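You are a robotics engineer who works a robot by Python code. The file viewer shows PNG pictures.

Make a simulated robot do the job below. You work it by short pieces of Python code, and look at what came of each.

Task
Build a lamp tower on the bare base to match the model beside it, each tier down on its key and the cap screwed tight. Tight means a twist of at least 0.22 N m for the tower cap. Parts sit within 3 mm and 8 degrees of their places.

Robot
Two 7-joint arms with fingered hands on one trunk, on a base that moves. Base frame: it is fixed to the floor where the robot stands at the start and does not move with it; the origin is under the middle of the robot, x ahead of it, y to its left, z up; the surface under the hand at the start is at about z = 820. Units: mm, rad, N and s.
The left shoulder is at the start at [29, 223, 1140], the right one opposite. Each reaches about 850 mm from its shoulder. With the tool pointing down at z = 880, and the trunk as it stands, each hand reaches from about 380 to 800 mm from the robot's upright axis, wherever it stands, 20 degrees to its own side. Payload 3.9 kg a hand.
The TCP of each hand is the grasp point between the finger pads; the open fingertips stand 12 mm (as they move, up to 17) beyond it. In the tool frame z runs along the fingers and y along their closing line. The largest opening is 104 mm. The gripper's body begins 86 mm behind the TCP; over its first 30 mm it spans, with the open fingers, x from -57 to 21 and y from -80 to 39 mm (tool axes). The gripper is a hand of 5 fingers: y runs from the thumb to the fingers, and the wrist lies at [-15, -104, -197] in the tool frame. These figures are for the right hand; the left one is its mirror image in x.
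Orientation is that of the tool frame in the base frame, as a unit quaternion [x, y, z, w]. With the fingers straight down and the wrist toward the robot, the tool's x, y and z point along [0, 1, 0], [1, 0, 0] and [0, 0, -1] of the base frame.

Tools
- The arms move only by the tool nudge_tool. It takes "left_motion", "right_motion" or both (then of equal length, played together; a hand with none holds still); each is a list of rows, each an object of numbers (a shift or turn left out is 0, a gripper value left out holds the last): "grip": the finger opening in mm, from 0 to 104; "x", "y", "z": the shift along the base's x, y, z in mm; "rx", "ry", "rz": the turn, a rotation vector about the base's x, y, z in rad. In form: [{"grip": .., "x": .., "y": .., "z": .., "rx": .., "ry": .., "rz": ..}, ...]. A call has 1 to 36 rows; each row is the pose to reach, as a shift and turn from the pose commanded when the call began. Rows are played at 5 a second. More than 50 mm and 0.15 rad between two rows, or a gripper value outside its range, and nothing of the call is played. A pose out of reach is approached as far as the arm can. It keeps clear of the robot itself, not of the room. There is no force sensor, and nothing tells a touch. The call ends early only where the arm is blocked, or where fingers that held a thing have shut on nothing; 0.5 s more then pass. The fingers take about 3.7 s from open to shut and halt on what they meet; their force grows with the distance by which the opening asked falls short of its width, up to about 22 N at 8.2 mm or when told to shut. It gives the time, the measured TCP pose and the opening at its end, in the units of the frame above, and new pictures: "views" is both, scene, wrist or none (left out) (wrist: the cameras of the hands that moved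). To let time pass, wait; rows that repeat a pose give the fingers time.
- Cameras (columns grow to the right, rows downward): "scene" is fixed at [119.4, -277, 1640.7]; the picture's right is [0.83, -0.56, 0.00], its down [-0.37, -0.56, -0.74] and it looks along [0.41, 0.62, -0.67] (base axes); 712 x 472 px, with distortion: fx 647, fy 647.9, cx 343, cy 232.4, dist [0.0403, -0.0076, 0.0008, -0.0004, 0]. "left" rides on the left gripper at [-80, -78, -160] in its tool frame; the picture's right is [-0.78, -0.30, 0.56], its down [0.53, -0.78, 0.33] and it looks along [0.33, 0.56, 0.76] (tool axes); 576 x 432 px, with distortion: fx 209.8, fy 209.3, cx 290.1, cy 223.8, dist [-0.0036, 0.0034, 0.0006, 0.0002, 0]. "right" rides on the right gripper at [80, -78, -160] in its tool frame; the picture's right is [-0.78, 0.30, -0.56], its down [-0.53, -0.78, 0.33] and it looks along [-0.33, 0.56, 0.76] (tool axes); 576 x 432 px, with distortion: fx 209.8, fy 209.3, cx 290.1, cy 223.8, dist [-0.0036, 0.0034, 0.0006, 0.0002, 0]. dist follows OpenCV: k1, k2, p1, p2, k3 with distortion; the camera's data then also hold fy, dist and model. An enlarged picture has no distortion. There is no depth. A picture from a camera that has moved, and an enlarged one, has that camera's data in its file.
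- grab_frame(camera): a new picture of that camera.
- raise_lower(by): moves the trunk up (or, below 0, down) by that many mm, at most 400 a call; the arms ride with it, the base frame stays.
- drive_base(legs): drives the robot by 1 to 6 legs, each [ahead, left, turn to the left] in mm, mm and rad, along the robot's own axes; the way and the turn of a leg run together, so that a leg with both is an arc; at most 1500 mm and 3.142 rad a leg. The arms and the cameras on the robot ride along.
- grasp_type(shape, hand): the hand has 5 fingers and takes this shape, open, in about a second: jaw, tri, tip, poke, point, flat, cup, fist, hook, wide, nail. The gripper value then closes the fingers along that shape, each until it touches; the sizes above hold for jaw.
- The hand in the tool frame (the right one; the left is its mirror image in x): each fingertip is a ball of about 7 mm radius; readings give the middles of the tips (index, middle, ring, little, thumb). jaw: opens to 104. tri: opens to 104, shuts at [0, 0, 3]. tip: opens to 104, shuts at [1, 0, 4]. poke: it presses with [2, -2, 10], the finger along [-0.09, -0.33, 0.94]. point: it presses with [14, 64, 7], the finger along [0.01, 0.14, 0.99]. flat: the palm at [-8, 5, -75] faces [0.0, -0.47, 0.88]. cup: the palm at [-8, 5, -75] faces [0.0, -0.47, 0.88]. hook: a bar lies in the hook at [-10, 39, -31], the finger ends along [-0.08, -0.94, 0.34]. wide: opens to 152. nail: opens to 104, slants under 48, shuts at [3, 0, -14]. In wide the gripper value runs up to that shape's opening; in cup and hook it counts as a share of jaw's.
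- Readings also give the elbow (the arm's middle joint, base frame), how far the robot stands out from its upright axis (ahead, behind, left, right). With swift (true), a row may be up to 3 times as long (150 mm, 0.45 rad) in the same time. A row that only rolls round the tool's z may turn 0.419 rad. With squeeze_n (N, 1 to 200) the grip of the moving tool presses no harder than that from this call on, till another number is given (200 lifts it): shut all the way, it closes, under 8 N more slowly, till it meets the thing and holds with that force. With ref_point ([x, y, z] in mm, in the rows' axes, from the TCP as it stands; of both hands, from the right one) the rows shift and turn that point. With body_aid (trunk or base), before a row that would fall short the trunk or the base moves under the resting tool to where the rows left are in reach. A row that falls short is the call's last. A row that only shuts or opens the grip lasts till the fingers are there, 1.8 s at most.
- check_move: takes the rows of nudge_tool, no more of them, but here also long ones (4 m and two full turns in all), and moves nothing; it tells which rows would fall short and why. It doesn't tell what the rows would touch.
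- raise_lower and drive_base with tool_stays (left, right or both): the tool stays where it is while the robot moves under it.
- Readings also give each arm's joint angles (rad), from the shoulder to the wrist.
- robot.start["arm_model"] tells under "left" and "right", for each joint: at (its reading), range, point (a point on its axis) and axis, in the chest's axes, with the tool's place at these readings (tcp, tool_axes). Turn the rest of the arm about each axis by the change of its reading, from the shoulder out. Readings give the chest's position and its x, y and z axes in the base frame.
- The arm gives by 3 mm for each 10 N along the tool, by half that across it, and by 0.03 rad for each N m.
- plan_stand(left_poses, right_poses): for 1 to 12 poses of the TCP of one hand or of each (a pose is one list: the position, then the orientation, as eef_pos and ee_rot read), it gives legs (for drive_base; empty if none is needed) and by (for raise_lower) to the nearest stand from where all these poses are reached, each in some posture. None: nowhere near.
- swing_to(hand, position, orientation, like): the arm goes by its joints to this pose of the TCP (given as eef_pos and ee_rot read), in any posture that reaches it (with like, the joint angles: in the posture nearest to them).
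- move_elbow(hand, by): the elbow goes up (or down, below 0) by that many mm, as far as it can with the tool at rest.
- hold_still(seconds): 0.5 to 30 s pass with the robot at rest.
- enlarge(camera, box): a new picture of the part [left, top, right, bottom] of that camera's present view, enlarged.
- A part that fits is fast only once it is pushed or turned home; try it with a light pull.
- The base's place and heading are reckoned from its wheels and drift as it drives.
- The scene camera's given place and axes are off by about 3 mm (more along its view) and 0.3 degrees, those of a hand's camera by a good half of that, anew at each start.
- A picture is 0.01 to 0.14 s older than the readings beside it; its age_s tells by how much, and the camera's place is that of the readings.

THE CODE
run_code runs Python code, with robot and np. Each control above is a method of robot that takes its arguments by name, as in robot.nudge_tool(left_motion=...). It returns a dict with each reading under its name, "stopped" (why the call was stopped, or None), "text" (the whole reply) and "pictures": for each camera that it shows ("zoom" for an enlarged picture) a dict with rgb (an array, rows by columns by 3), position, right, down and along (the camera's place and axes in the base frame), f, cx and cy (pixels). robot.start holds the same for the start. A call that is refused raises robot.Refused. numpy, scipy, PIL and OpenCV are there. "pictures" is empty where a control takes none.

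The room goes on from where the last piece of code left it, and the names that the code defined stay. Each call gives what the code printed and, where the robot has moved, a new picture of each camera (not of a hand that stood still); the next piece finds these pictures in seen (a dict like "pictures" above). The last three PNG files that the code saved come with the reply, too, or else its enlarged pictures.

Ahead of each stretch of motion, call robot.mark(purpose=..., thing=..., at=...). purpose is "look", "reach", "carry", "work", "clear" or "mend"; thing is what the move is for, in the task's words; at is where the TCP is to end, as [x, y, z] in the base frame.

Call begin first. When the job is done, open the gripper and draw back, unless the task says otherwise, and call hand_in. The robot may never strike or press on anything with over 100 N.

Request:
begin()

```text
The code runs in /workdir/runs/start0.
t: 0.0
left_eef_pos: [336.9, 503.0, 1225.4]
left_ee_rot: [0.707, 0.707, 0.001, 0.0]
left_grip_width: 103.7
left_shape: jaw
left_fingertips: [[-6.7, 57.8, 2.5], [11.1, 59.0, 4.2], [27.8, 60.2, 0.3], [42.7, 56.8, -19.4], [0.1, -59.6, 1.6]]
left_joint angles: [1.628, 1.41, -0.485, 1.663, 1.504, -2.014, 0.183]
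left_elbow: [91.0, 545.0, 1158.0]
right_eef_pos: [436.6, 2.6, 1162.6]
right_ee_rot: [0.707, 0.707, 0.001, 0.002]
right_grip_width: 103.8
right_shape: jaw
right_fingertips: [[5.6, 58.3, 3.0], [-10.9, 57.7, 4.5], [-28.3, 58.3, -0.1], [-43.1, 57.4, -18.6], [0.0, -58.9, 2.0]]
right_joint angles: [1.958, 0.284, -1.208, 1.782, -1.833, 1.887, -1.742]
right_elbow: [330.0, -296.7, 1247.7]
trunk travel left (down, up): [-257.0, 134.0]
robot x, y, heading: [0.2, -1.2, -0.002]
stands out: [513.0, 390.0, 608.0, 359.0]
chest position: [-10.8, 2.2, 1141.6]
chest axes: [[0.9978, -0.0001, -0.0668], [0.0, 1.0, -0.0021], [0.0668, 0.0021, 0.9978]]
at 0 s; pictures: scene, right, left
```

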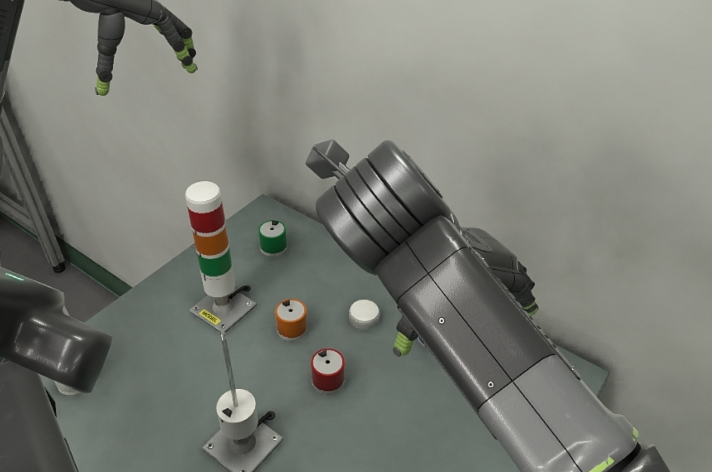

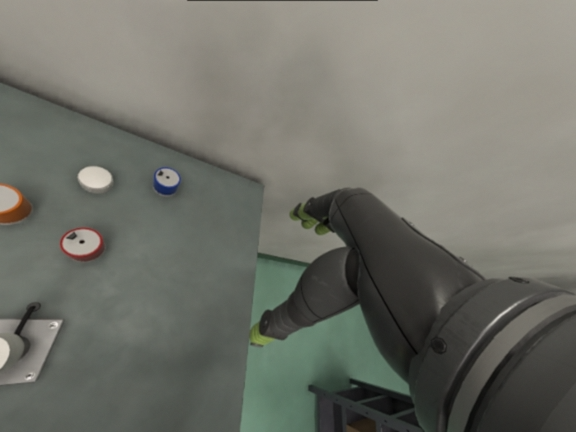

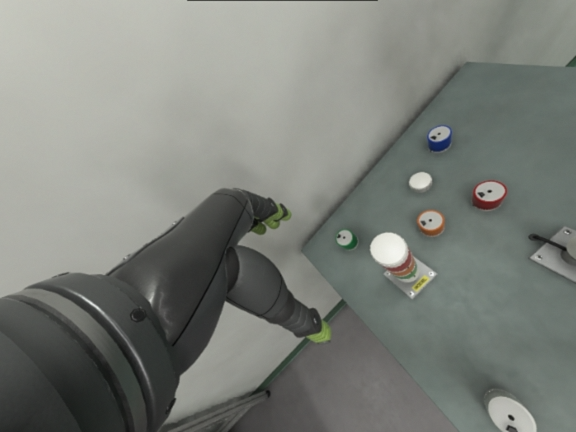

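```python
print(robot.start.keys())
for k,v in robot.start['pictures'].items():
    print(k,{a:(b if a!='rgb' else b.shape) for a,b in v.items()})
print(robot.start['arm_model'])
r=robot.enlarge(camera='scene',box=[160,170,290,340])
print({a:(b if a!='rgb' else b.shape) for a,b in r['pictures']['zoom'].items()})
z1=r['pictures']['zoom']
r=robot.enlarge(camera='scene',box=[180,320,330,472])
z2=r['pictures']['zoom']
r=robot.enlarge(camera='scene',box=[260,280,400,400])
z3=r['pictures']['zoom']
```

```text
dict_keys(['stopped', 'text', 't', 'left_eef_pos', 'left_ee_rot', 'left_grip_width', 'left_shape', 'left_fingertips', 'left_joint angles', 'left_elbow', 'right_eef_pos', 'right_ee_rot', 'right_grip_width', 'right_shape', 'right_fingertips', 'right_joint angles', 'right_elbow', 'trunk travel left (down, up)', 'robot x, y, heading', 'stands out', 'chest position', 'chest axes', 'pictures', 'arm_model'])
scene {'position': array([ 119.4, -277. , 1640.7]), 'right': array([ 0.8312, -0.556 ,  0.    ]), 'down': array([-0.3733, -0.558 , -0.7411]), 'along': array([ 0.4121,  0.616 , -0.6714]), 'f': 647.0, 'cx': 343.0, 'cy': 232.4, 'fy': 647.9, 'dist': array([ 0.0403, -0.0076,  0.0008, -0.0004,  0.    ]), 'model': 'radial', 'age_s': 0.102, 'rgb': (472, 712, 3)}
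right {'position': array([ 358.7,   82.6, 1322.3]), 'right': array([ 0.2953, -0.7752,  0.5585]), 'down': array([-0.7767, -0.5352, -0.3322]), 'along': array([ 0.5563, -0.3358, -0.7601]), 'f': 209.8, 'cx': 290.1, 'cy': 223.8, 'fy': 209.3, 'dist': array([-0.0036,  0.0034,  0.0006,  0.0002,  0.    ]), 'model': 'radial', 'age_s': 0.041, 'rgb': (432, 576, 3)}
left {'position': array([ 260.3,  421.5, 1385.4]), 'right': array([-0.2967, -0.7766, -0.5556]), 'down': array([-0.7765,  0.5349, -0.333 ]), 'along': array([ 0.5559,  0.3327, -0.7618]), 'f': 209.8, 'cx': 290.1, 'cy': 223.8, 'fy': 209.3, 'dist': array([-0.0036,  0.0034,  0.0006,  0.0002,  0.    ]), 'model': 'radial', 'age_s': 0.013, 'rgb': (432, 576, 3)}
{'left': {'at': [1.62822, 1.40953, -0.4859, 1.66417, 1.50517, -2.01341, 0.18361], 'range': [[-1.15192, 2.96706], [-0.40143, 2.56563], [-2.56563, 2.56563], [0.03491, 2.51327], [-2.86234, 2.86234], [-2.00713, 2.00713], [-3.00197, 3.00197]], 'point': [[39.2, 151.1, 0.9], [39.2, 220.6, 1.1], [55.0, 317.6, 2.2], [99.9, 542.4, 23.0], [141.8, 545.6, 112.4], [222.4, 511.0, 298.4], [258.4, 511.1, 256.7]], 'axis': [[0.0001, -1.0, -0.0021], [-0.058, -0.0021, 0.9983], [-0.1601, -0.987, -0.0114], [0.8984, -0.141, -0.4159], [-0.3922, 0.1685, -0.9043], [-0.1382, -0.9827, -0.1232], [-0.6538, -0.0029, 0.7566]], 'slides': [False, False, False, False, False, False, False], 'tcp': [339.8, 496.7, 108.5], 'tool_axes': [[0.0001, 1.0, 0.0039], [0.9978, -0.0003, 0.0668], [0.0668, 0.0039, -0.9978]]}, 'right': {'at': [1.95861, 0.28414, -1.20829, 1.78163, -1.83242, 1.88635, -1.74219], 'range': [[-1.15192, 2.96706], [-0.40143, 2.56563], [-2.56563, 2.56563], [0.03491, 2.51327], [-2.86234, 2.86234], [-2.00713, 2.00713], [-3.00197, 3.00197]], 'point': [[39.3, -156.0, 0.3], [39.3, -225.5, 0.1], [126.6, -253.1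, 35.8], [332.5, -299.6, 127.6], [342.6, -210.8, 169.8], [326.1, -18.4, 240.5], [362.0, -18.3, 198.9]], 'axis': [[0.0001, -1.0, -0.0021], [0.3788, 0.002, -0.9255], [0.8884, -0.281, 0.363], [-0.4461, -0.3422, 0.8269], [-0.0802, 0.9356, 0.3439], [-0.7457, 0.1727, -0.6436], [0.6537, 0.0026, -0.7567]], 'slides': [False, False, False, False, False, False, False], 'tcp': [443.4, -2.8, 50.7], 'tool_axes': [[-0.0001, 1.0, 0.0034], [0.9978, -0.0001, 0.0667], [0.0667, 0.0034, -0.9978]]}}
{'position': array([ 119.4, -277. , 1640.7]), 'right': array([ 0.8312, -0.556 ,  0.    ]), 'down': array([-0.3733, -0.558 , -0.7411]), 'along': array([ 0.4121,  0.616 , -0.6714]), 'f': 1811.5, 'cx': 685.2, 'cy': 174.4, 'age_s': 0.102, 'rgb': (475, 712, 3)}
at 0 s; pictures: 002_zoom.png, 003_zoom.png, 004_zoom.png
```

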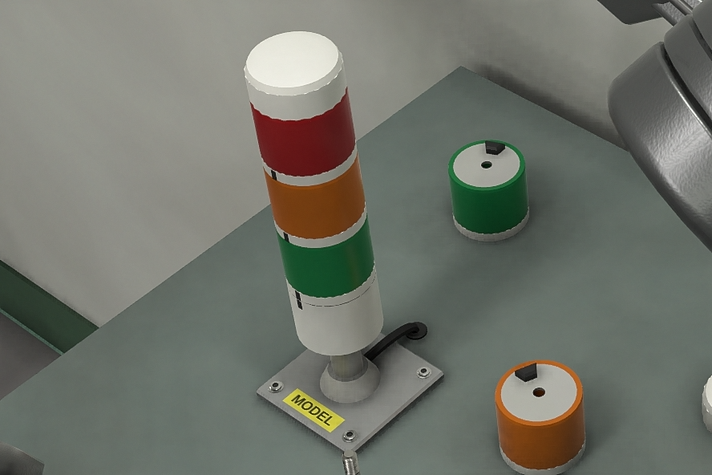

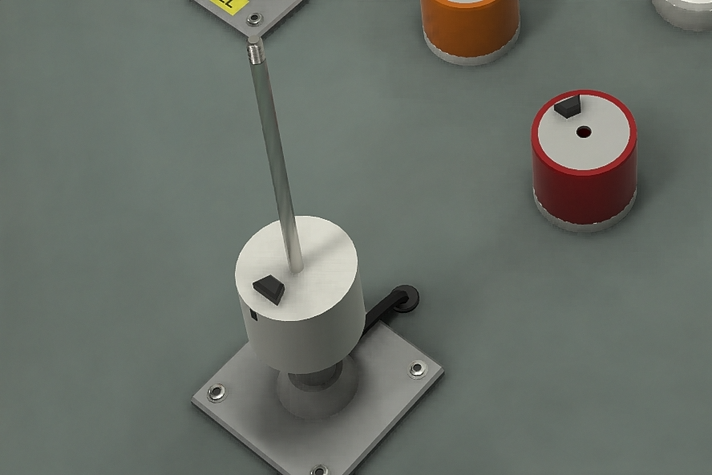

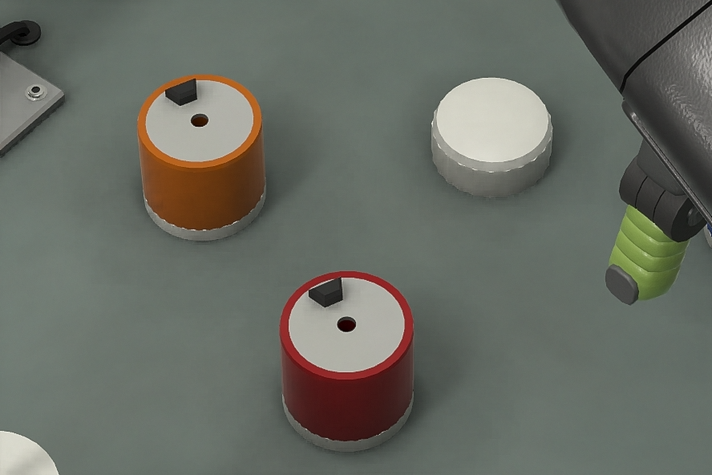

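```python
import cv2
from PIL import Image
from scipy.spatial.transform import Rotation as Rot
np.set_printoptions(precision=2,suppress=True)
def ray(p,u,v):
    if 'dist' in p:
        K=np.array([[p['f'],0,p['cx']],[0,p.get('fy',p['f']),p['cy']],[0,0,1]])
        x,y=cv2.undistortPoints(np.array([[[u,v]]],float),K,np.array(p['dist']))[0,0]
    else:
        x=(u-p['cx'])/p['f'];y=(v-p['cy'])/p['f']
    d=x*p['right']+y*p['down']+p['along']
    return np.array(p['position'],float),d/np.linalg.norm(d)
def atz(p,u,v,z):
    o,d=ray(p,u,v);return o+d*(z-o[2])/d[2]
def proj(p,X):
    X=np.atleast_2d(np.array(X,float))-p['position']
    c=np.stack([X@p['right'],X@p['down'],X@p['along']],1)
    if 'dist' in p:
        K=np.array([[p['f'],0,p['cx']],[0,p.get('fy',p['f']),p['cy']],[0,0,1]])
        return cv2.projectPoints(c,np.zeros(3),np.zeros(3),K,np.array(p['dist']))[0][:,0]
    return np.stack([p['cx']+p['f']*c[:,0]/c[:,2],p['cy']+p['f']*c[:,1]/c[:,2]],1)
def tri(obs):
    A=np.zeros((3,3));b=np.zeros(3);rs=[]
    for p,u,v in obs:
        o,d=ray(p,u,v);M=np.eye(3)-np.outer(d,d);A+=M;b+=M@o;rs.append((o,M))
    X=np.linalg.solve(A,b)
    return X,[round(float(np.linalg.norm(M@(X-o))),2) for o,M in rs]
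def zoom(cam,box):
    return robot.enlarge(camera=cam,box=[int(round(b)) for b in box])['pictures']['zoom']
def save(p,name):
    Image.fromarray(np.asarray(p['rgb'] if isinstance(p,dict) else p).astype(np.uint8)).save(name)
S0=robot.start['pictures']
zb=zoom('scene',[178,365,296,444])
zr=zoom('scene',[168,310,286,389])
zm=zoom('scene',[150,170,268,249])
print(zb['f'],zr['f'])
```

```text
3911.3 3898.9
at 0 s; pictures: 005_zoom.png, 006_zoom.png, 007_zoom.png
```

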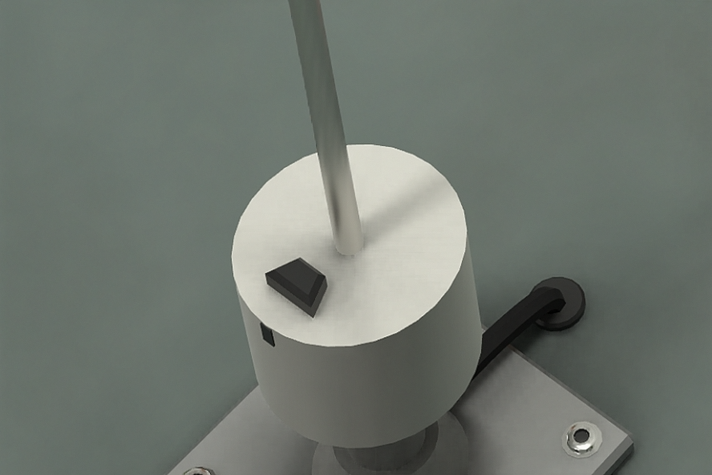

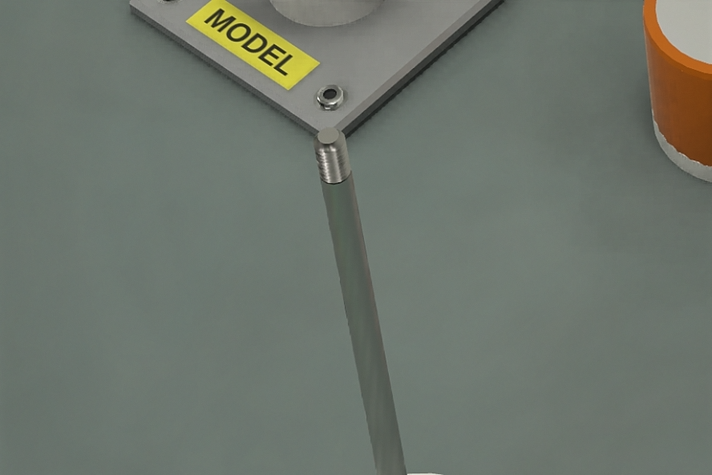

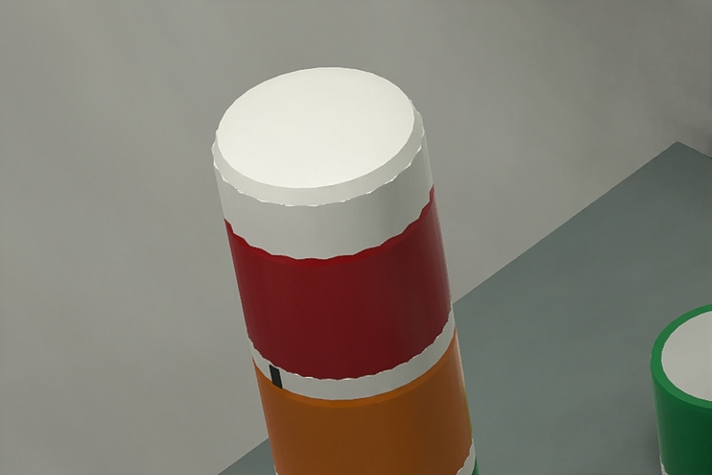

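```python
zl1=zoom('left',[325,200,455,300])
zl2=zoom('left',[400,115,520,225])
zr1=zoom('right',[0,150,192,294])
print(zl1['f'],zl2['f'],zr1['f'])
```

```text
910.6 826.9 631.4
at 0 s; pictures: 008_zoom.png, 009_zoom.png, 010_zoom.png
```

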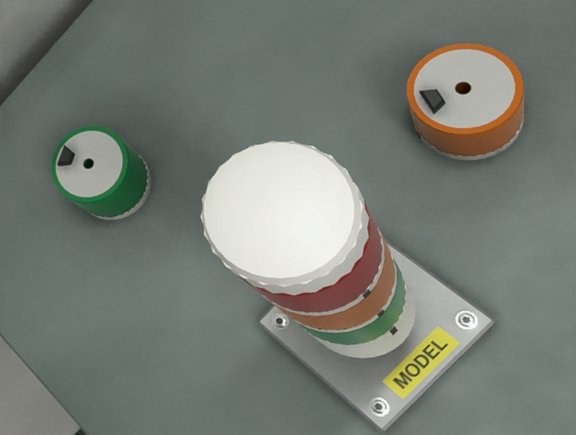

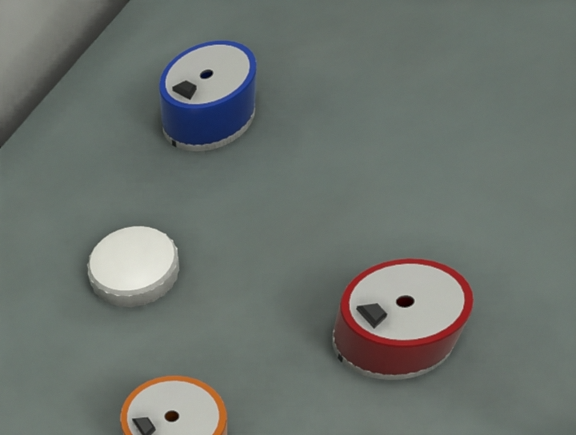

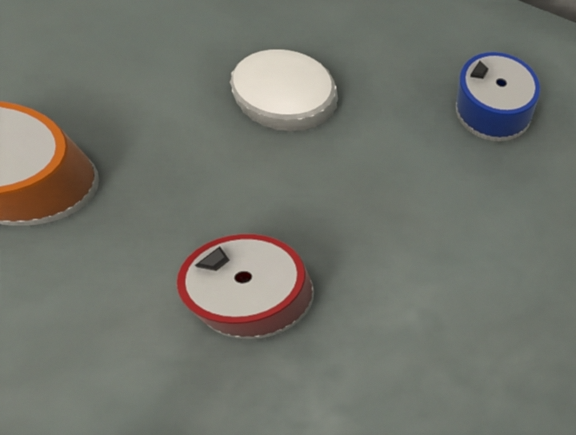

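```python
print('green',tri([(z1,486.5,165),(zl1,88.5,163)]))
print('orange',tri([(z3,199.5,120.5),(zl1,463,87.5)]),tri([(z1,539,392),(zl2,171.5,416)]))
print('red',tri([(z3,346.5,324),(zl2,405,301),(zr1,243,277)]),tri([(zl2,405,301),(zr1,243,277)]))
print('cap',tri([(z3,492,119.5),(zl2,132,258),(zr1,283,82)]))
print('blue',tri([(zl2,207,74),(zr1,501,82)]))
print('modeltop',tri([(zm,315.5,127),(zl1,278,211)]))
zl3=zoom('left',[480,200,576,300])
zr2=zoom('right',[0,290,140,400])
zl4=zoom('left',[460,360,556,432])
```

```text
green (array([498.63, 515.77, 863.49]), [3.0, 3.0])
orange (array([429.42, 330.93, 862.74]), [2.88, 2.88]) (array([429.51, 331.11, 862.69]), [2.79, 2.79])
red (array([425.06, 215.47, 862.36]), [3.26, 2.27, 1.04]) (array([426.35, 215.31, 864.04]), [0.5, 0.5])
cap (array([539.85, 284.52, 838.29]), [3.47, 1.85, 1.71])
blue (array([610.54, 189.8 , 863.98]), [0.45, 0.45])
modeltop (array([ 355.97,  431.88, 1068.06]), [1.96, 1.96])
at 0 s; pictures: 011_zoom.png, 012_zoom.png, 013_zoom.png
```

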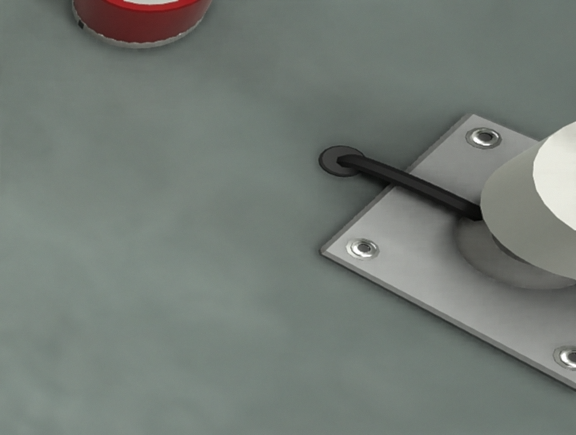

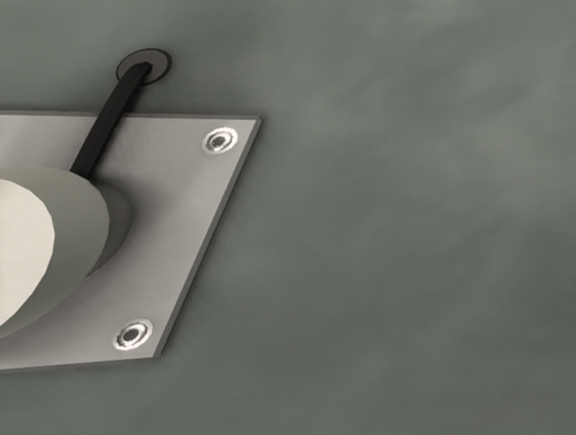

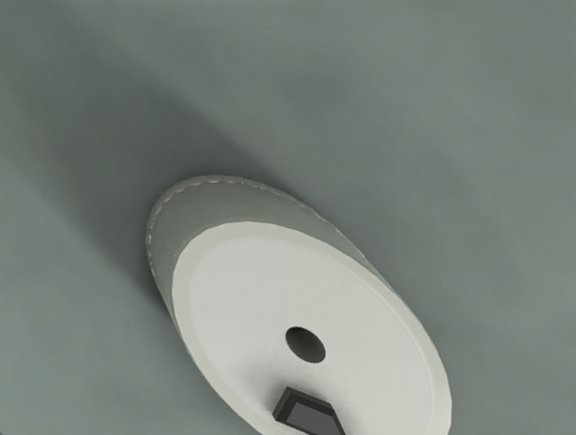

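```python
print('bolt+-',tri([(z2,418,369),(zl3,484,138),(zr2,219,140)]),tri([(zl3,484,138),(zr2,219,140)]))
print('bolt-+',tri([(z2,216,393),(zl3,569,357)]))
print('bolt--',tri([(z2,319,471),(zr2,132,333)]))
print('bolt++',atz(zl3,363,248,826))
print('grommet',tri([(z2,405,298),(zl3,343,160),(zr2,144,66)]))
for z in (900,905,910,915,920):
    c=atz(zb,349,245,z);print(z,c,np.linalg.norm(atz(zb,232,256,z)-atz(zb,467,232,z)))
for z in (1040,1050,1060,1070): print(z,atz(zr,328.5,135,z))
sc=S0['scene'];L0=S0['left'];R0=S0['right']
print('table',atz(sc,264,194,820),atz(sc,608,371,820),atz(sc,100,312,820),atz(sc,42,380,820),atz(sc,78,470,820))
print(atz(L0,302,250,820),atz(L0,466,62,820),atz(L0,575,67,820),atz(L0,460,430,820),atz(R0,263,184,820),atz(R0,241,430,820))
print('white',atz(zl4,305,344,864))
for k in S0: 
    Image.fromarray(S0[k]['rgb']).resize((S0[k]['rgb'].shape[1]*2,S0[k]['rgb'].shape[0]*2),Image.LANCZOS).save(f's0_{k}.png')
```

```text
bolt+- (array([309.17, 172.59, 823.41]), [2.91, 2.3, 0.74]) (array([310.63, 172.6 , 825.69]), [0.57, 0.57])
bolt-+ (array([230.28, 211.59, 822.81]), [3.39, 3.39])
bolt-- (array([249.16, 154.26, 820.81]), [1.65, 1.65])
bolt++ [291.63 231.04 826.  ]
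grommet (array([323.05, 209.85, 819.15]), [3.07, 2.42, 0.86])
900 [269.21 199.69 900.  ] 50.863464712027664
905 [268.2  196.47 905.  ] 50.520117441121556
910 [267.19 193.25 910.  ] 50.17677017021548
915 [266.17 190.03 915.  ] 49.833422899309475
920 [265.16 186.82 920.  ] 49.49007562840332
1040 [ 272.63  207.43 1040.  ]
1050 [ 270.08  199.37 1050.  ]
1060 [ 267.53  191.3  1060.  ]
1070 [ 264.98  183.24 1070.  ]
table [554.67 660.62 820.  ] [783.77  -7.81 820.  ] [180.24 536.83 820.  ] [ 66.1  453.55 820.  ] [ 67.58 280.95 820.  ]
[559.52 662.29 820.  ] [789.69  -5.09 820.  ] [589.47 -75.5  820.  ] [ 96.84 506.53 820.  ] [793.63  -4.77 820.  ] [ 244.51 -198.28  820.  ]
white [112.81 425.19 864.  ]
at 0 s; pictures: s0_scene.png, s0_right.png, s0_left.png
```

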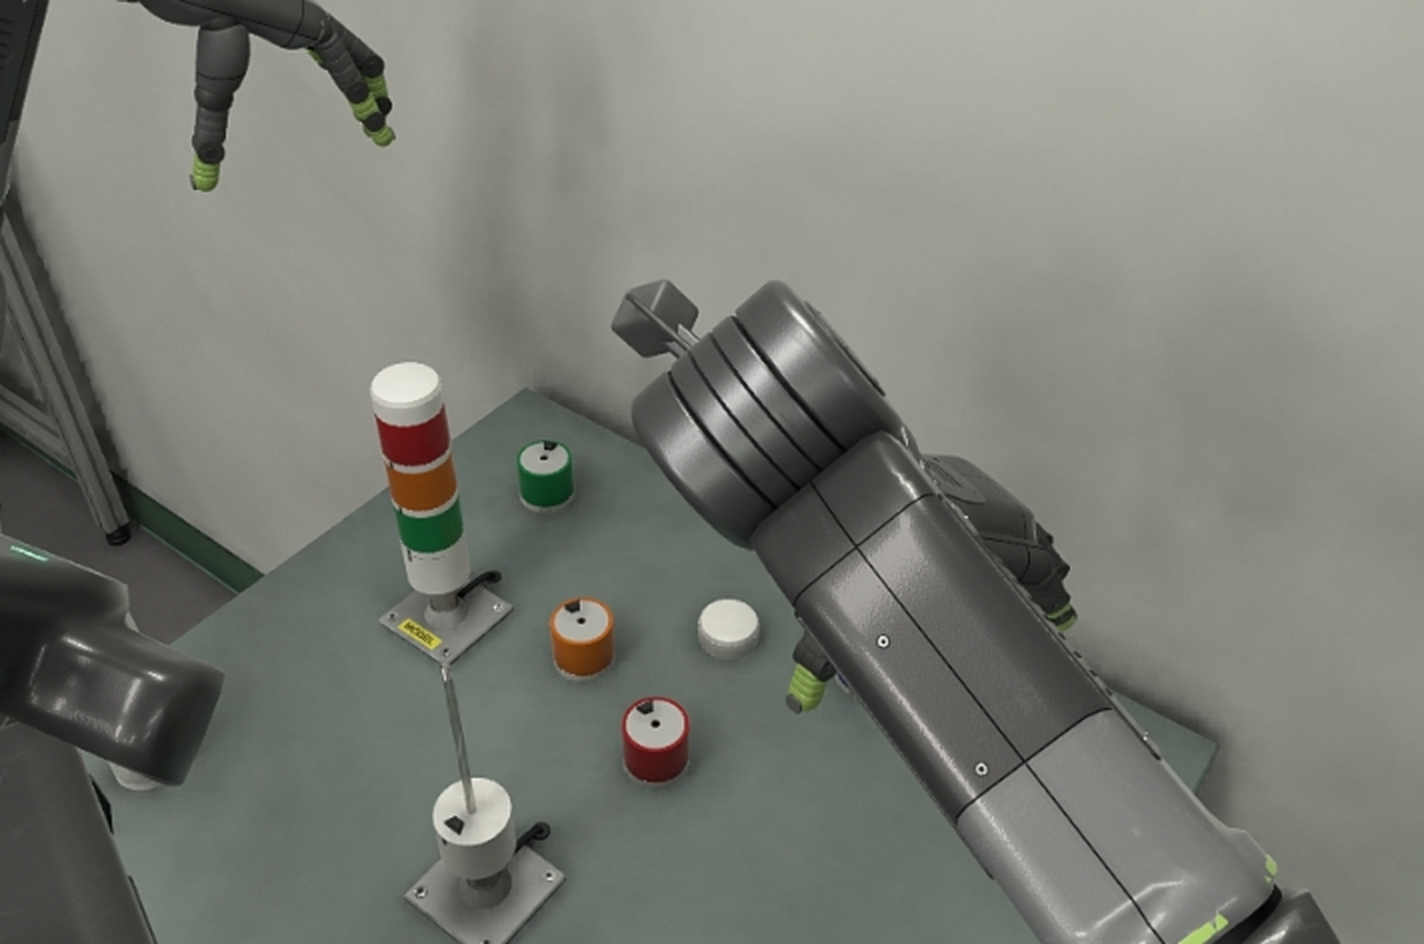

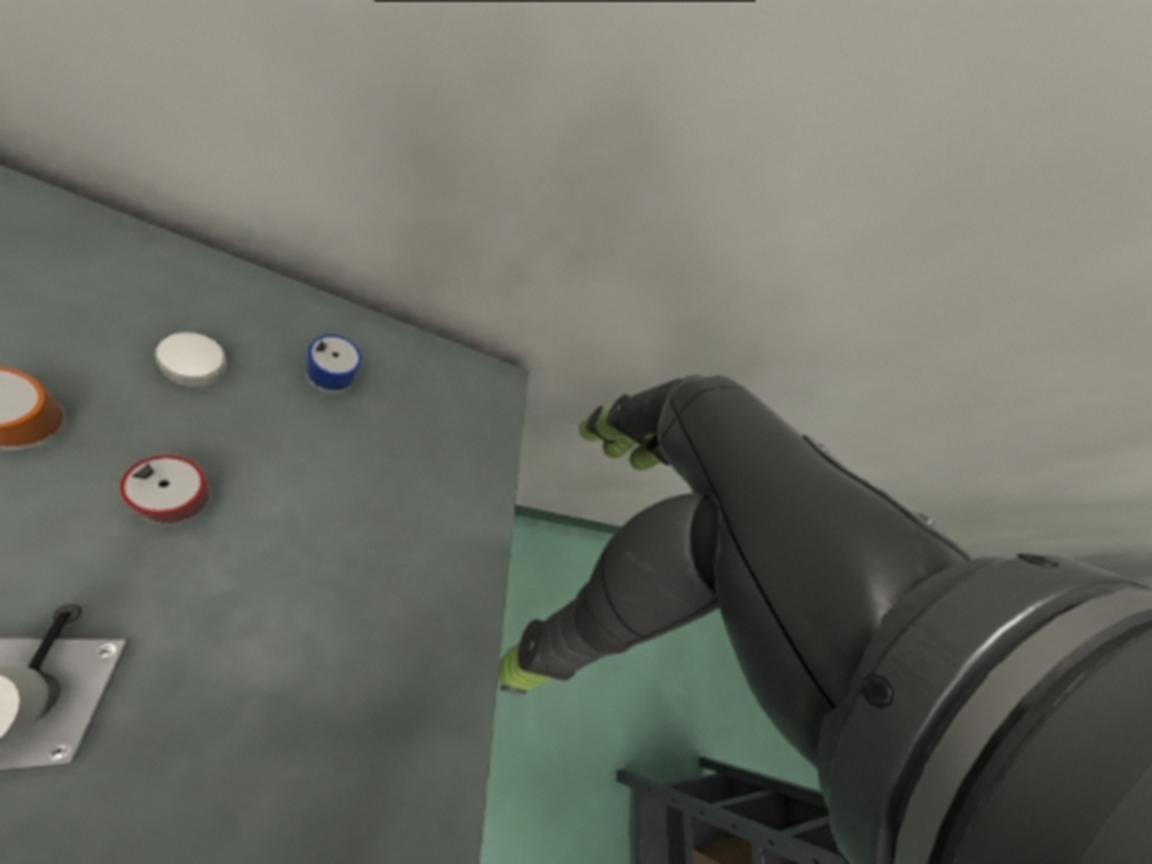

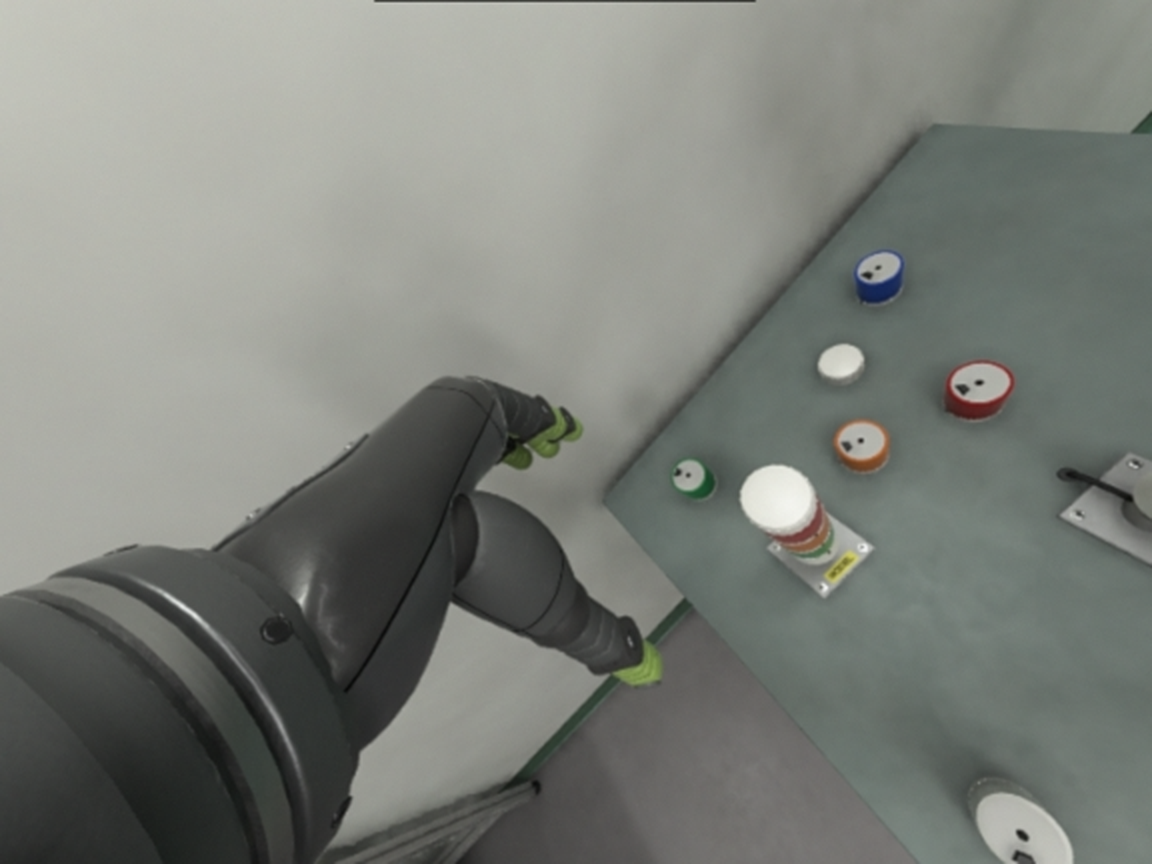

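```python
def zoomat(cam,p,X,half=None,mag=6):
    u,v=proj(p,X)[0];h,w=p['rgb'].shape[:2]
    hw=w/mag/2;hh=h/mag/2
    u=np.clip(u,hw,w-hw);v=np.clip(v,hh,h-hh)
    return zoom(cam,[u-hw,v-hh,u+hw,v+hh])
def rect(p,C,half=32,s=6):
    n=int(2*half*s)
    g=(np.arange(n)-(n-1)/2)/s
    xx,yy=np.meshgrid(g,-g)
    P=np.stack([C[0]+xx.ravel(),C[1]+yy.ravel(),np.full(n*n,C[2])],1)
    uv=proj(p,P).reshape(n,n,2).astype(np.float32)
    return cv2.remap(np.ascontiguousarray(p['rgb']),uv[...,0],uv[...,1],cv2.INTER_CUBIC)
pos0={'green':[498.6,515.8,863.5],'orange':[429.4,331,863],'red':[425,215.5,863],'cap':[540,284.5,839],'base':[267,192,912]}
ZS={k:zoomat('scene',sc,v) for k,v in pos0.items()}
ZL={k:zoomat('left',L0,v) for k,v in pos0.items() if k!='base'}
row1=np.hstack([rect(ZS[k],pos0[k]) for k in ['green','orange','red','base']])
row2=np.hstack([rect(ZL[k],pos0[k]) for k in ['green','orange','red','cap']])
save(np.vstack([row1,row2]),'rect.png')
```

```text
at 0 s; pictures: rect.png
```

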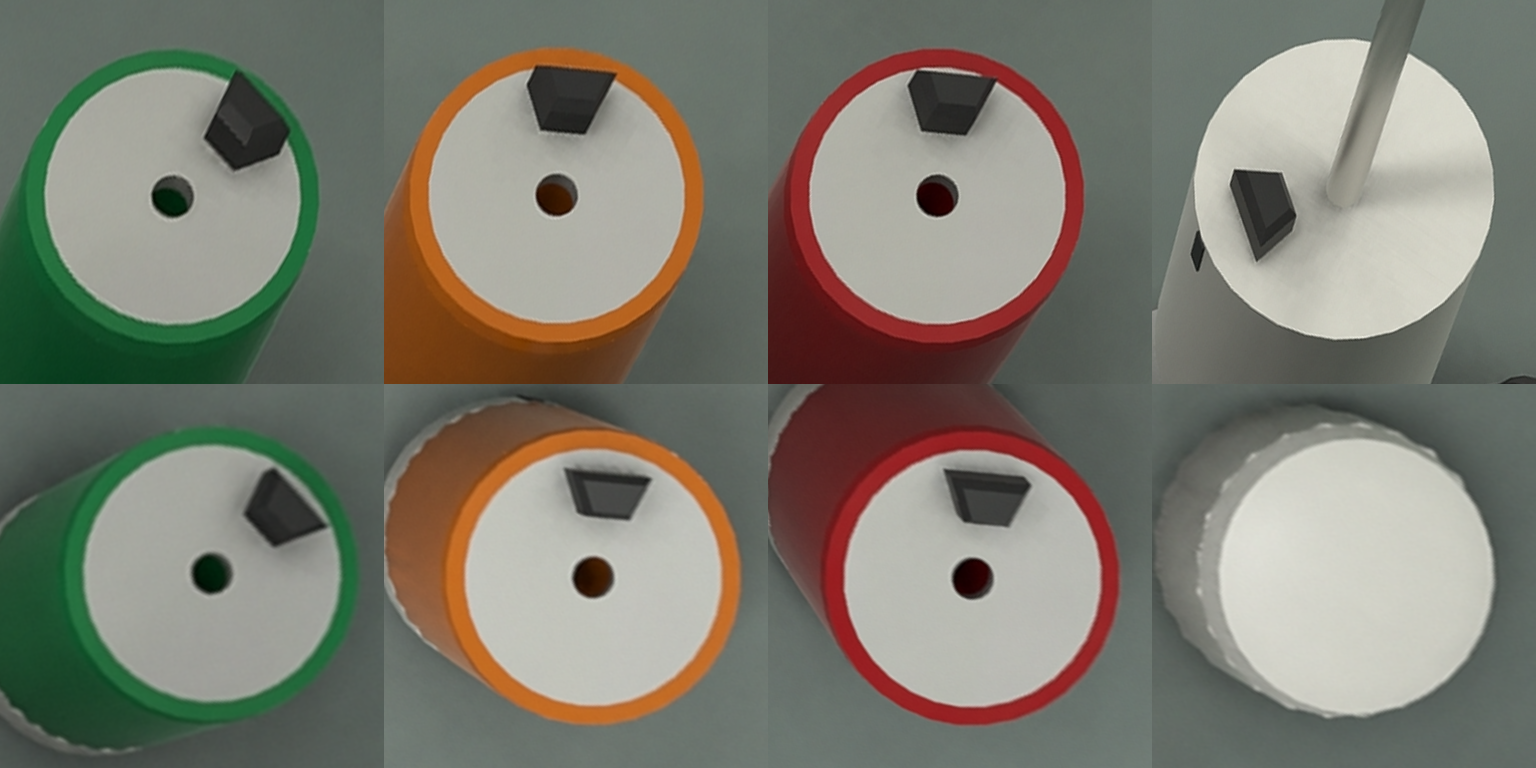

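```python
from scipy.optimize import least_squares
AM=robot.start['arm_model']
def rodr(a,t):
    K=np.array([[0,-a[2],a[1]],[a[2],0,-a[0]],[-a[1],a[0],0]])
    return np.eye(3)+np.sin(t)*K+(1-np.cos(t))*K@K
MM={h:dict(at=np.array(m['at']),rg=np.array(m['range']),p=np.array(m['point']),a=np.array(m['axis'])/np.linalg.norm(m['axis'],axis=1)[:,None],tcp=np.array(m['tcp']),T=np.array(m['tool_axes']).T) for h,m in AM.items()}
def chest_of(r): return np.array(r['chest position']),np.array(r['chest axes']).T
CH=chest_of(robot.start)
def fk(h,q,ch=None):
    ch=ch or CH;m=MM[h];R=ch[1].copy();t=ch[0].copy();pts=[];axs=[]
    for i in range(7):
        pts.append(R@m['p'][i]+t);axs.append(R@m['a'][i])
        Ri=rodr(m['a'][i],q[i]-m['at'][i]);t=t+R@(m['p'][i]-Ri@m['p'][i]);R=R@Ri
    return R@m['tcp']+t,R@m['T'],np.array(pts),np.array(axs)
for h in ('left','right'):
    o=fk(h,robot.start[h+'_joint angles']);print(o[0],o[1],o[2])
def ik(h,P,R,q0,ch=None,it=60,null=0.15):
    m=MM[h];q=np.array(q0,float);lo=m['rg'][:,0]+.02;hi=m['rg'][:,1]-.02;mid=(lo+hi)/2;hf=(hi-lo)/2
    for k in range(it):
        p,Rc,pts,axs=fk(h,q,ch)
        e=np.r_[(P-p)/300,Rot.from_matrix(R@Rc.T).as_rotvec()]
        J=np.vstack([np.cross(axs,p-pts).T/300,axs.T])
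        Ji=J.T@np.linalg.inv(J@J.T+1e-3*np.eye(6))
        g=-((q-mid)/hf)**5
        dq=Ji@e+(null if k<it-8 else 0)*(np.eye(7)-Ji@J)@g
        n=np.abs(dq).max()
        if n>.4:dq*=.4/n
        q=np.clip(q+dq,lo,hi)
    return q,np.linalg.norm(e)*300,np.min(np.minimum(q-lo,hi-q))
Rdown=np.array([[0,1,0],[1,0,0],[0,0,-1.]])
def Rz(d): return rodr([0,0,1],np.radians(d))
def ori(h,yaw,a,b=0):
    s=1 if h=='right' else -1
    return Rz(yaw)@Rdown@rodr([1,0,0],np.radians(b))@rodr([0,1,0],np.radians(s*a))
print(ori('right',0,30).T@[0,0,1],ori('left',0,30).T@[0,0,1])
import time;t0=time.time()
rng=np.random.default_rng(0)
def best(h,P,R,ch=None,n=4):
    b=None
    for i in range(n):
        q0=MM[h]['at'] if i==0 else rng.uniform(MM[h]['rg'][:,0],MM[h]['rg'][:,1])
        q,e,mg=ik(h,np.array(P,float),R,q0,ch,it=40,null=.4)
        if e<2 and (b is None or mg>b[1]): b=(q,mg)
    return b
yaws=list(range(-180,180,20))
print('yaw          ',' '.join(f'{y:4d}' for y in yaws))
for h in ('left','right'):
    for nm,P in dict(green=[499,516,848],orange=[430,331,848],red=[426,215,848],cap=[540,284,835],top=[270,192,1100],bot=[270,192,940]).items():
        out=[]
        for y in yaws:
            b=best(h,P,ori(h,y,30))
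            out.append('   -' if b is None else f'{b[1]:4.1f}')
        print(f'{h:6s}{nm:7s}',' '.join(out))
print(time.time()-t0)
```

```text
[ 335.28  499.71 1226.24] [[-0.  1.  0.]
 [ 1.  0.  0.]
 [ 0.  0. -1.]] [[  28.37  153.3  1139.56]
 [  28.39  222.8  1139.62]
 [  44.18  319.81 1139.45]
 [  90.25  544.67 1156.73]
 [ 137.99  548.2  1243.15]
 [ 230.78  514.29 1423.52]
 [ 263.92  514.34 1379.51]]
[ 434.99   -0.58 1162.42] [[ 0.  1. -0.]
 [ 1. -0.  0.]
 [ 0. -0. -1.]] [[  28.43 -153.8  1139.6 ]
 [  28.42 -223.3  1139.55]
 [ 117.93 -250.82 1169.34]
 [ 329.57 -297.12 1247.16]
 [ 342.43 -208.23 1288.41]
 [ 330.62  -15.69 1359.67]
 [ 363.66  -15.7  1315.77]]
[ 0.5   0.   -0.87] [-0.5   0.   -0.87]
yaw           -180 -160 -140 -120 -100  -80  -60  -40  -20    0   20   40   60   80  100  120  140  160
left  green    0.1    -    -    -    -    -    -    -  0.5  0.9  0.9  0.9  0.7  0.7  0.4  0.1  0.3  0.2
left  orange   0.1  0.1  0.1  0.1  0.2  0.3  0.5  0.8  0.8  0.6  0.4  0.2  0.2  0.2  0.1  0.2  0.0    -
left  red      0.1  0.1  0.1  0.2  0.4  0.5  0.7  0.7  0.5  0.3  0.2  0.1  0.2  0.2  0.3  0.2  0.2    -
left  cap        -    -    -    -    -    -  0.5  0.7  1.0  0.9  0.7  0.6  0.5  0.2  0.3  0.3  0.0  0.1
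left  top        -    -  0.1  0.1  0.3  0.4  0.3  0.2  0.0    -    -    -    -    -    -    -  0.1  0.0
left  bot      0.2  0.2  0.2  0.5  0.4  0.4  0.3  0.1    -    -    -    -    -    -    -    -  0.2  0.3
right green      -    -    -    -    -    -    -    -    -    -    -    -    -    -    -    -    -    -
right orange     -    -    -    -    -    -    -    -    -    -  0.1  0.1    -    -    -    -    -    -
right red        -    -    -    -    -    -    -    -  0.2  0.3  0.4  0.5  0.3  0.2    -    -    -    -
right cap        -    -    -    -    -    -    -    -    -  0.1  0.1    -    -    -    -    -    -    -
right top        -    -    -    -    -    -    -  0.0  0.2  0.3  0.4  0.5  0.5  0.3    -  0.1    -    -
right bot        -    -    -    -    -    -    -    -    -  0.2  0.3  0.4  0.5  0.1  0.3    -    -    -
16.044658422470093
at 0 s; pictures: none, as the robot has not moved
```

```python
ST=dict(robot.start)
def cur(h,r=None):
    r=r or ST
    return np.array(r[h+'_eef_pos'],float),Rot.from_quat(r[h+'_ee_rot']).as_matrix()
CMD={h:cur(h) for h in ('left','right')}
def rows_of(h,poses):
    P0,R0_=CMD[h];out=[]
    for ps in poses:
        P,R=ps[0],ps[1];d=np.array(P,float)-P0;rv=Rot.from_matrix(R@R0_.T).as_rotvec()
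        row=dict(x=float(d[0]),y=float(d[1]),z=float(d[2]),rx=float(rv[0]),ry=float(rv[1]),rz=float(rv[2]))
        if len(ps)>2 and ps[2] is not None: row['grip']=float(ps[2])
        out.append(row)
    return out
def chk(h,poses):
    return robot.check_move(**{h+'_motion':rows_of(h,poses)})
t0=time.time()
r=chk('left',[([499,516,848],ori('left',y,27)) for y in range(20,200,15)])
print(r['text'],time.time()-t0);print({k:v for k,v in r.items() if k!='text'})
r=chk('left',[([400,300,1120],ori('left',-40,27))]+[([270,192,1100],ori('left',y,27)) for y in range(-50,-200,-15)])
print(r['text'])
r=chk('right',[([270,192,1100],ori('right',y,27)) for y in range(30,200,15)])
print(r['text'])
```

```text
left hand would fall short: row 10, 11, 12 (row 10: joint 6, 7 at its end (1 is at the shoulder); short by 1.0 mm and 0.105 rad; another posture of the arm reaches the last pose; with body_aid the robot looks for a place from which the rows are in reach)
left fingertips at the last pose, as now bent (base frame): [[440.0, 515.0, 848.0], [440.0, 501.0, 840.0], [441.0, 484.0, 836.0], [446.0, 462.0, 846.0], [557.0, 520.0, 847.0]] 0.7163417339324951
{'stopped': None, 'left hand would fall short': 'row 10, 11, 12 (row 10: joint 6, 7 at its end (1 is at the shoulder); short by 1.0 mm and 0.105 rad; another posture of the arm reaches the last pose; with body_aid the robot looks for a place from which the rows are in reach)', 'left fingertips at the last pose, as now bent (base frame)': [[440.0, 515.0, 848.0], [440.0, 501.0, 840.0], [441.0, 484.0, 836.0], [446.0, 462.0, 846.0], [557.0, 520.0, 847.0]], 'pictures': {}}
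left hand would fall short: row 11 (row 11: joint 4 at its end (1 is at the shoulder); short by 3.0 mm and 3.386 rad; another posture of the arm reaches the last pose; with body_aid the robot looks for a place from which the rows are in reach)
left fingertips at the last pose, as now bent (base frame): [[212.0, 201.0, 1100.0], [210.0, 187.0, 1092.0], [207.0, 170.0, 1088.0], [208.0, 148.0, 1098.0], [328.0, 185.0, 1099.0]]
right hand would fall short: row 6, 7, 8, 9, 10, 11, 12 (row 6: joint 7 at its end (1 is at the shoulder); short by 1.0 mm and 0.122 rad; no clear posture reaches the last pose from here; it does with the base 0.0 mm ahead and 200.0 to the left; with body_aid the robot looks for a place from which the rows are in reach)
right fingertips at the last pose, as now bent (base frame): [[215.0, 169.0, 1100.0], [210.0, 183.0, 1091.0], [206.0, 199.0, 1087.0], [202.0, 221.0, 1097.0], [326.0, 205.0, 1099.0]]
at 0 s; pictures: scene
```

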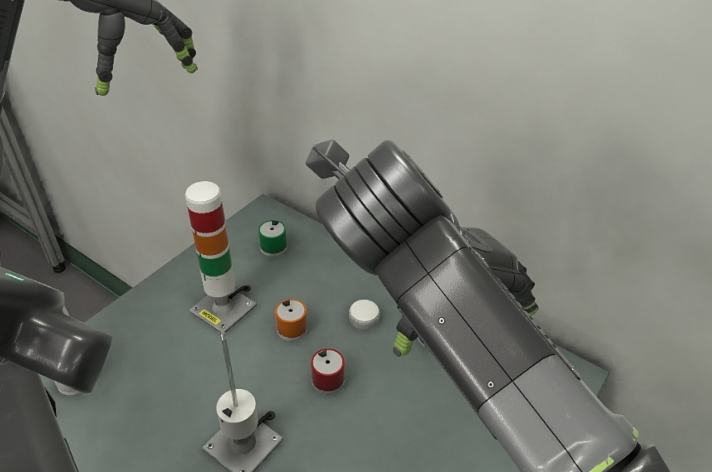

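```python
I3=(np.zeros(3),np.eye(3))
Z0={}
for h in MM:
    p,R,pts,axs=fk(h,np.zeros(7),I3);Z0[h]=(p,R,pts,axs);print(h,p,R,pts,axs,sep='\n');print('wrist in tool',R.T@(pts[5]-p),R.T@axs[6])
import scipy;print(scipy.__version__)
```

```text
left
[   4.55  207.34 -849.4 ]
[[ 0.   0.8 -0.6]
 [ 1.   0.   0. ]
 [ 0.  -0.6 -0.8]]
[[  39.2   151.1     0.9 ]
 [  39.25  220.6     1.04]
 [  39.28  220.75  -97.25]
 [  59.43  221.25 -326.55]
 [  39.5   221.44 -423.3 ]
 [  39.69  221.92 -628.94]
 [  39.71  221.97 -684.03]]
[[ 0. -1. -0.]
 [ 1.  0.  0.]
 [-0. -0.  1.]
 [ 0. -1. -0.]
 [-0. -0.  1.]
 [ 0. -1. -0.]
 [-0. -0.  1.]]
wrist in tool [  15.03 -104.47 -197.26] [-0.  -0.6 -0.8]
right
[   4.54 -208.69 -850.16]
[[-0.   0.8 -0.6]
 [ 1.   0.   0. ]
 [ 0.  -0.6 -0.8]]
[[  39.3  -156.      0.3 ]
 [  39.26 -225.5     0.18]
 [  39.35 -225.28  -98.09]
 [  59.5  -224.76 -327.39]
 [  39.53 -224.56 -424.19]
 [  39.68 -224.14 -629.83]
 [  39.76 -224.04 -684.78]]
[[ 0. -1. -0.]
 [-1. -0. -0.]
 [ 0.  0. -1.]
 [ 0. -1. -0.]
 [ 0.  0. -1.]
 [ 0. -1. -0.]
 [ 0.  0. -1.]]
wrist in tool [ -14.97 -104.44 -197.21] [-0.   0.6  0.8]
1.16.1
at 0 s; pictures: none, as the robot has not moved
```

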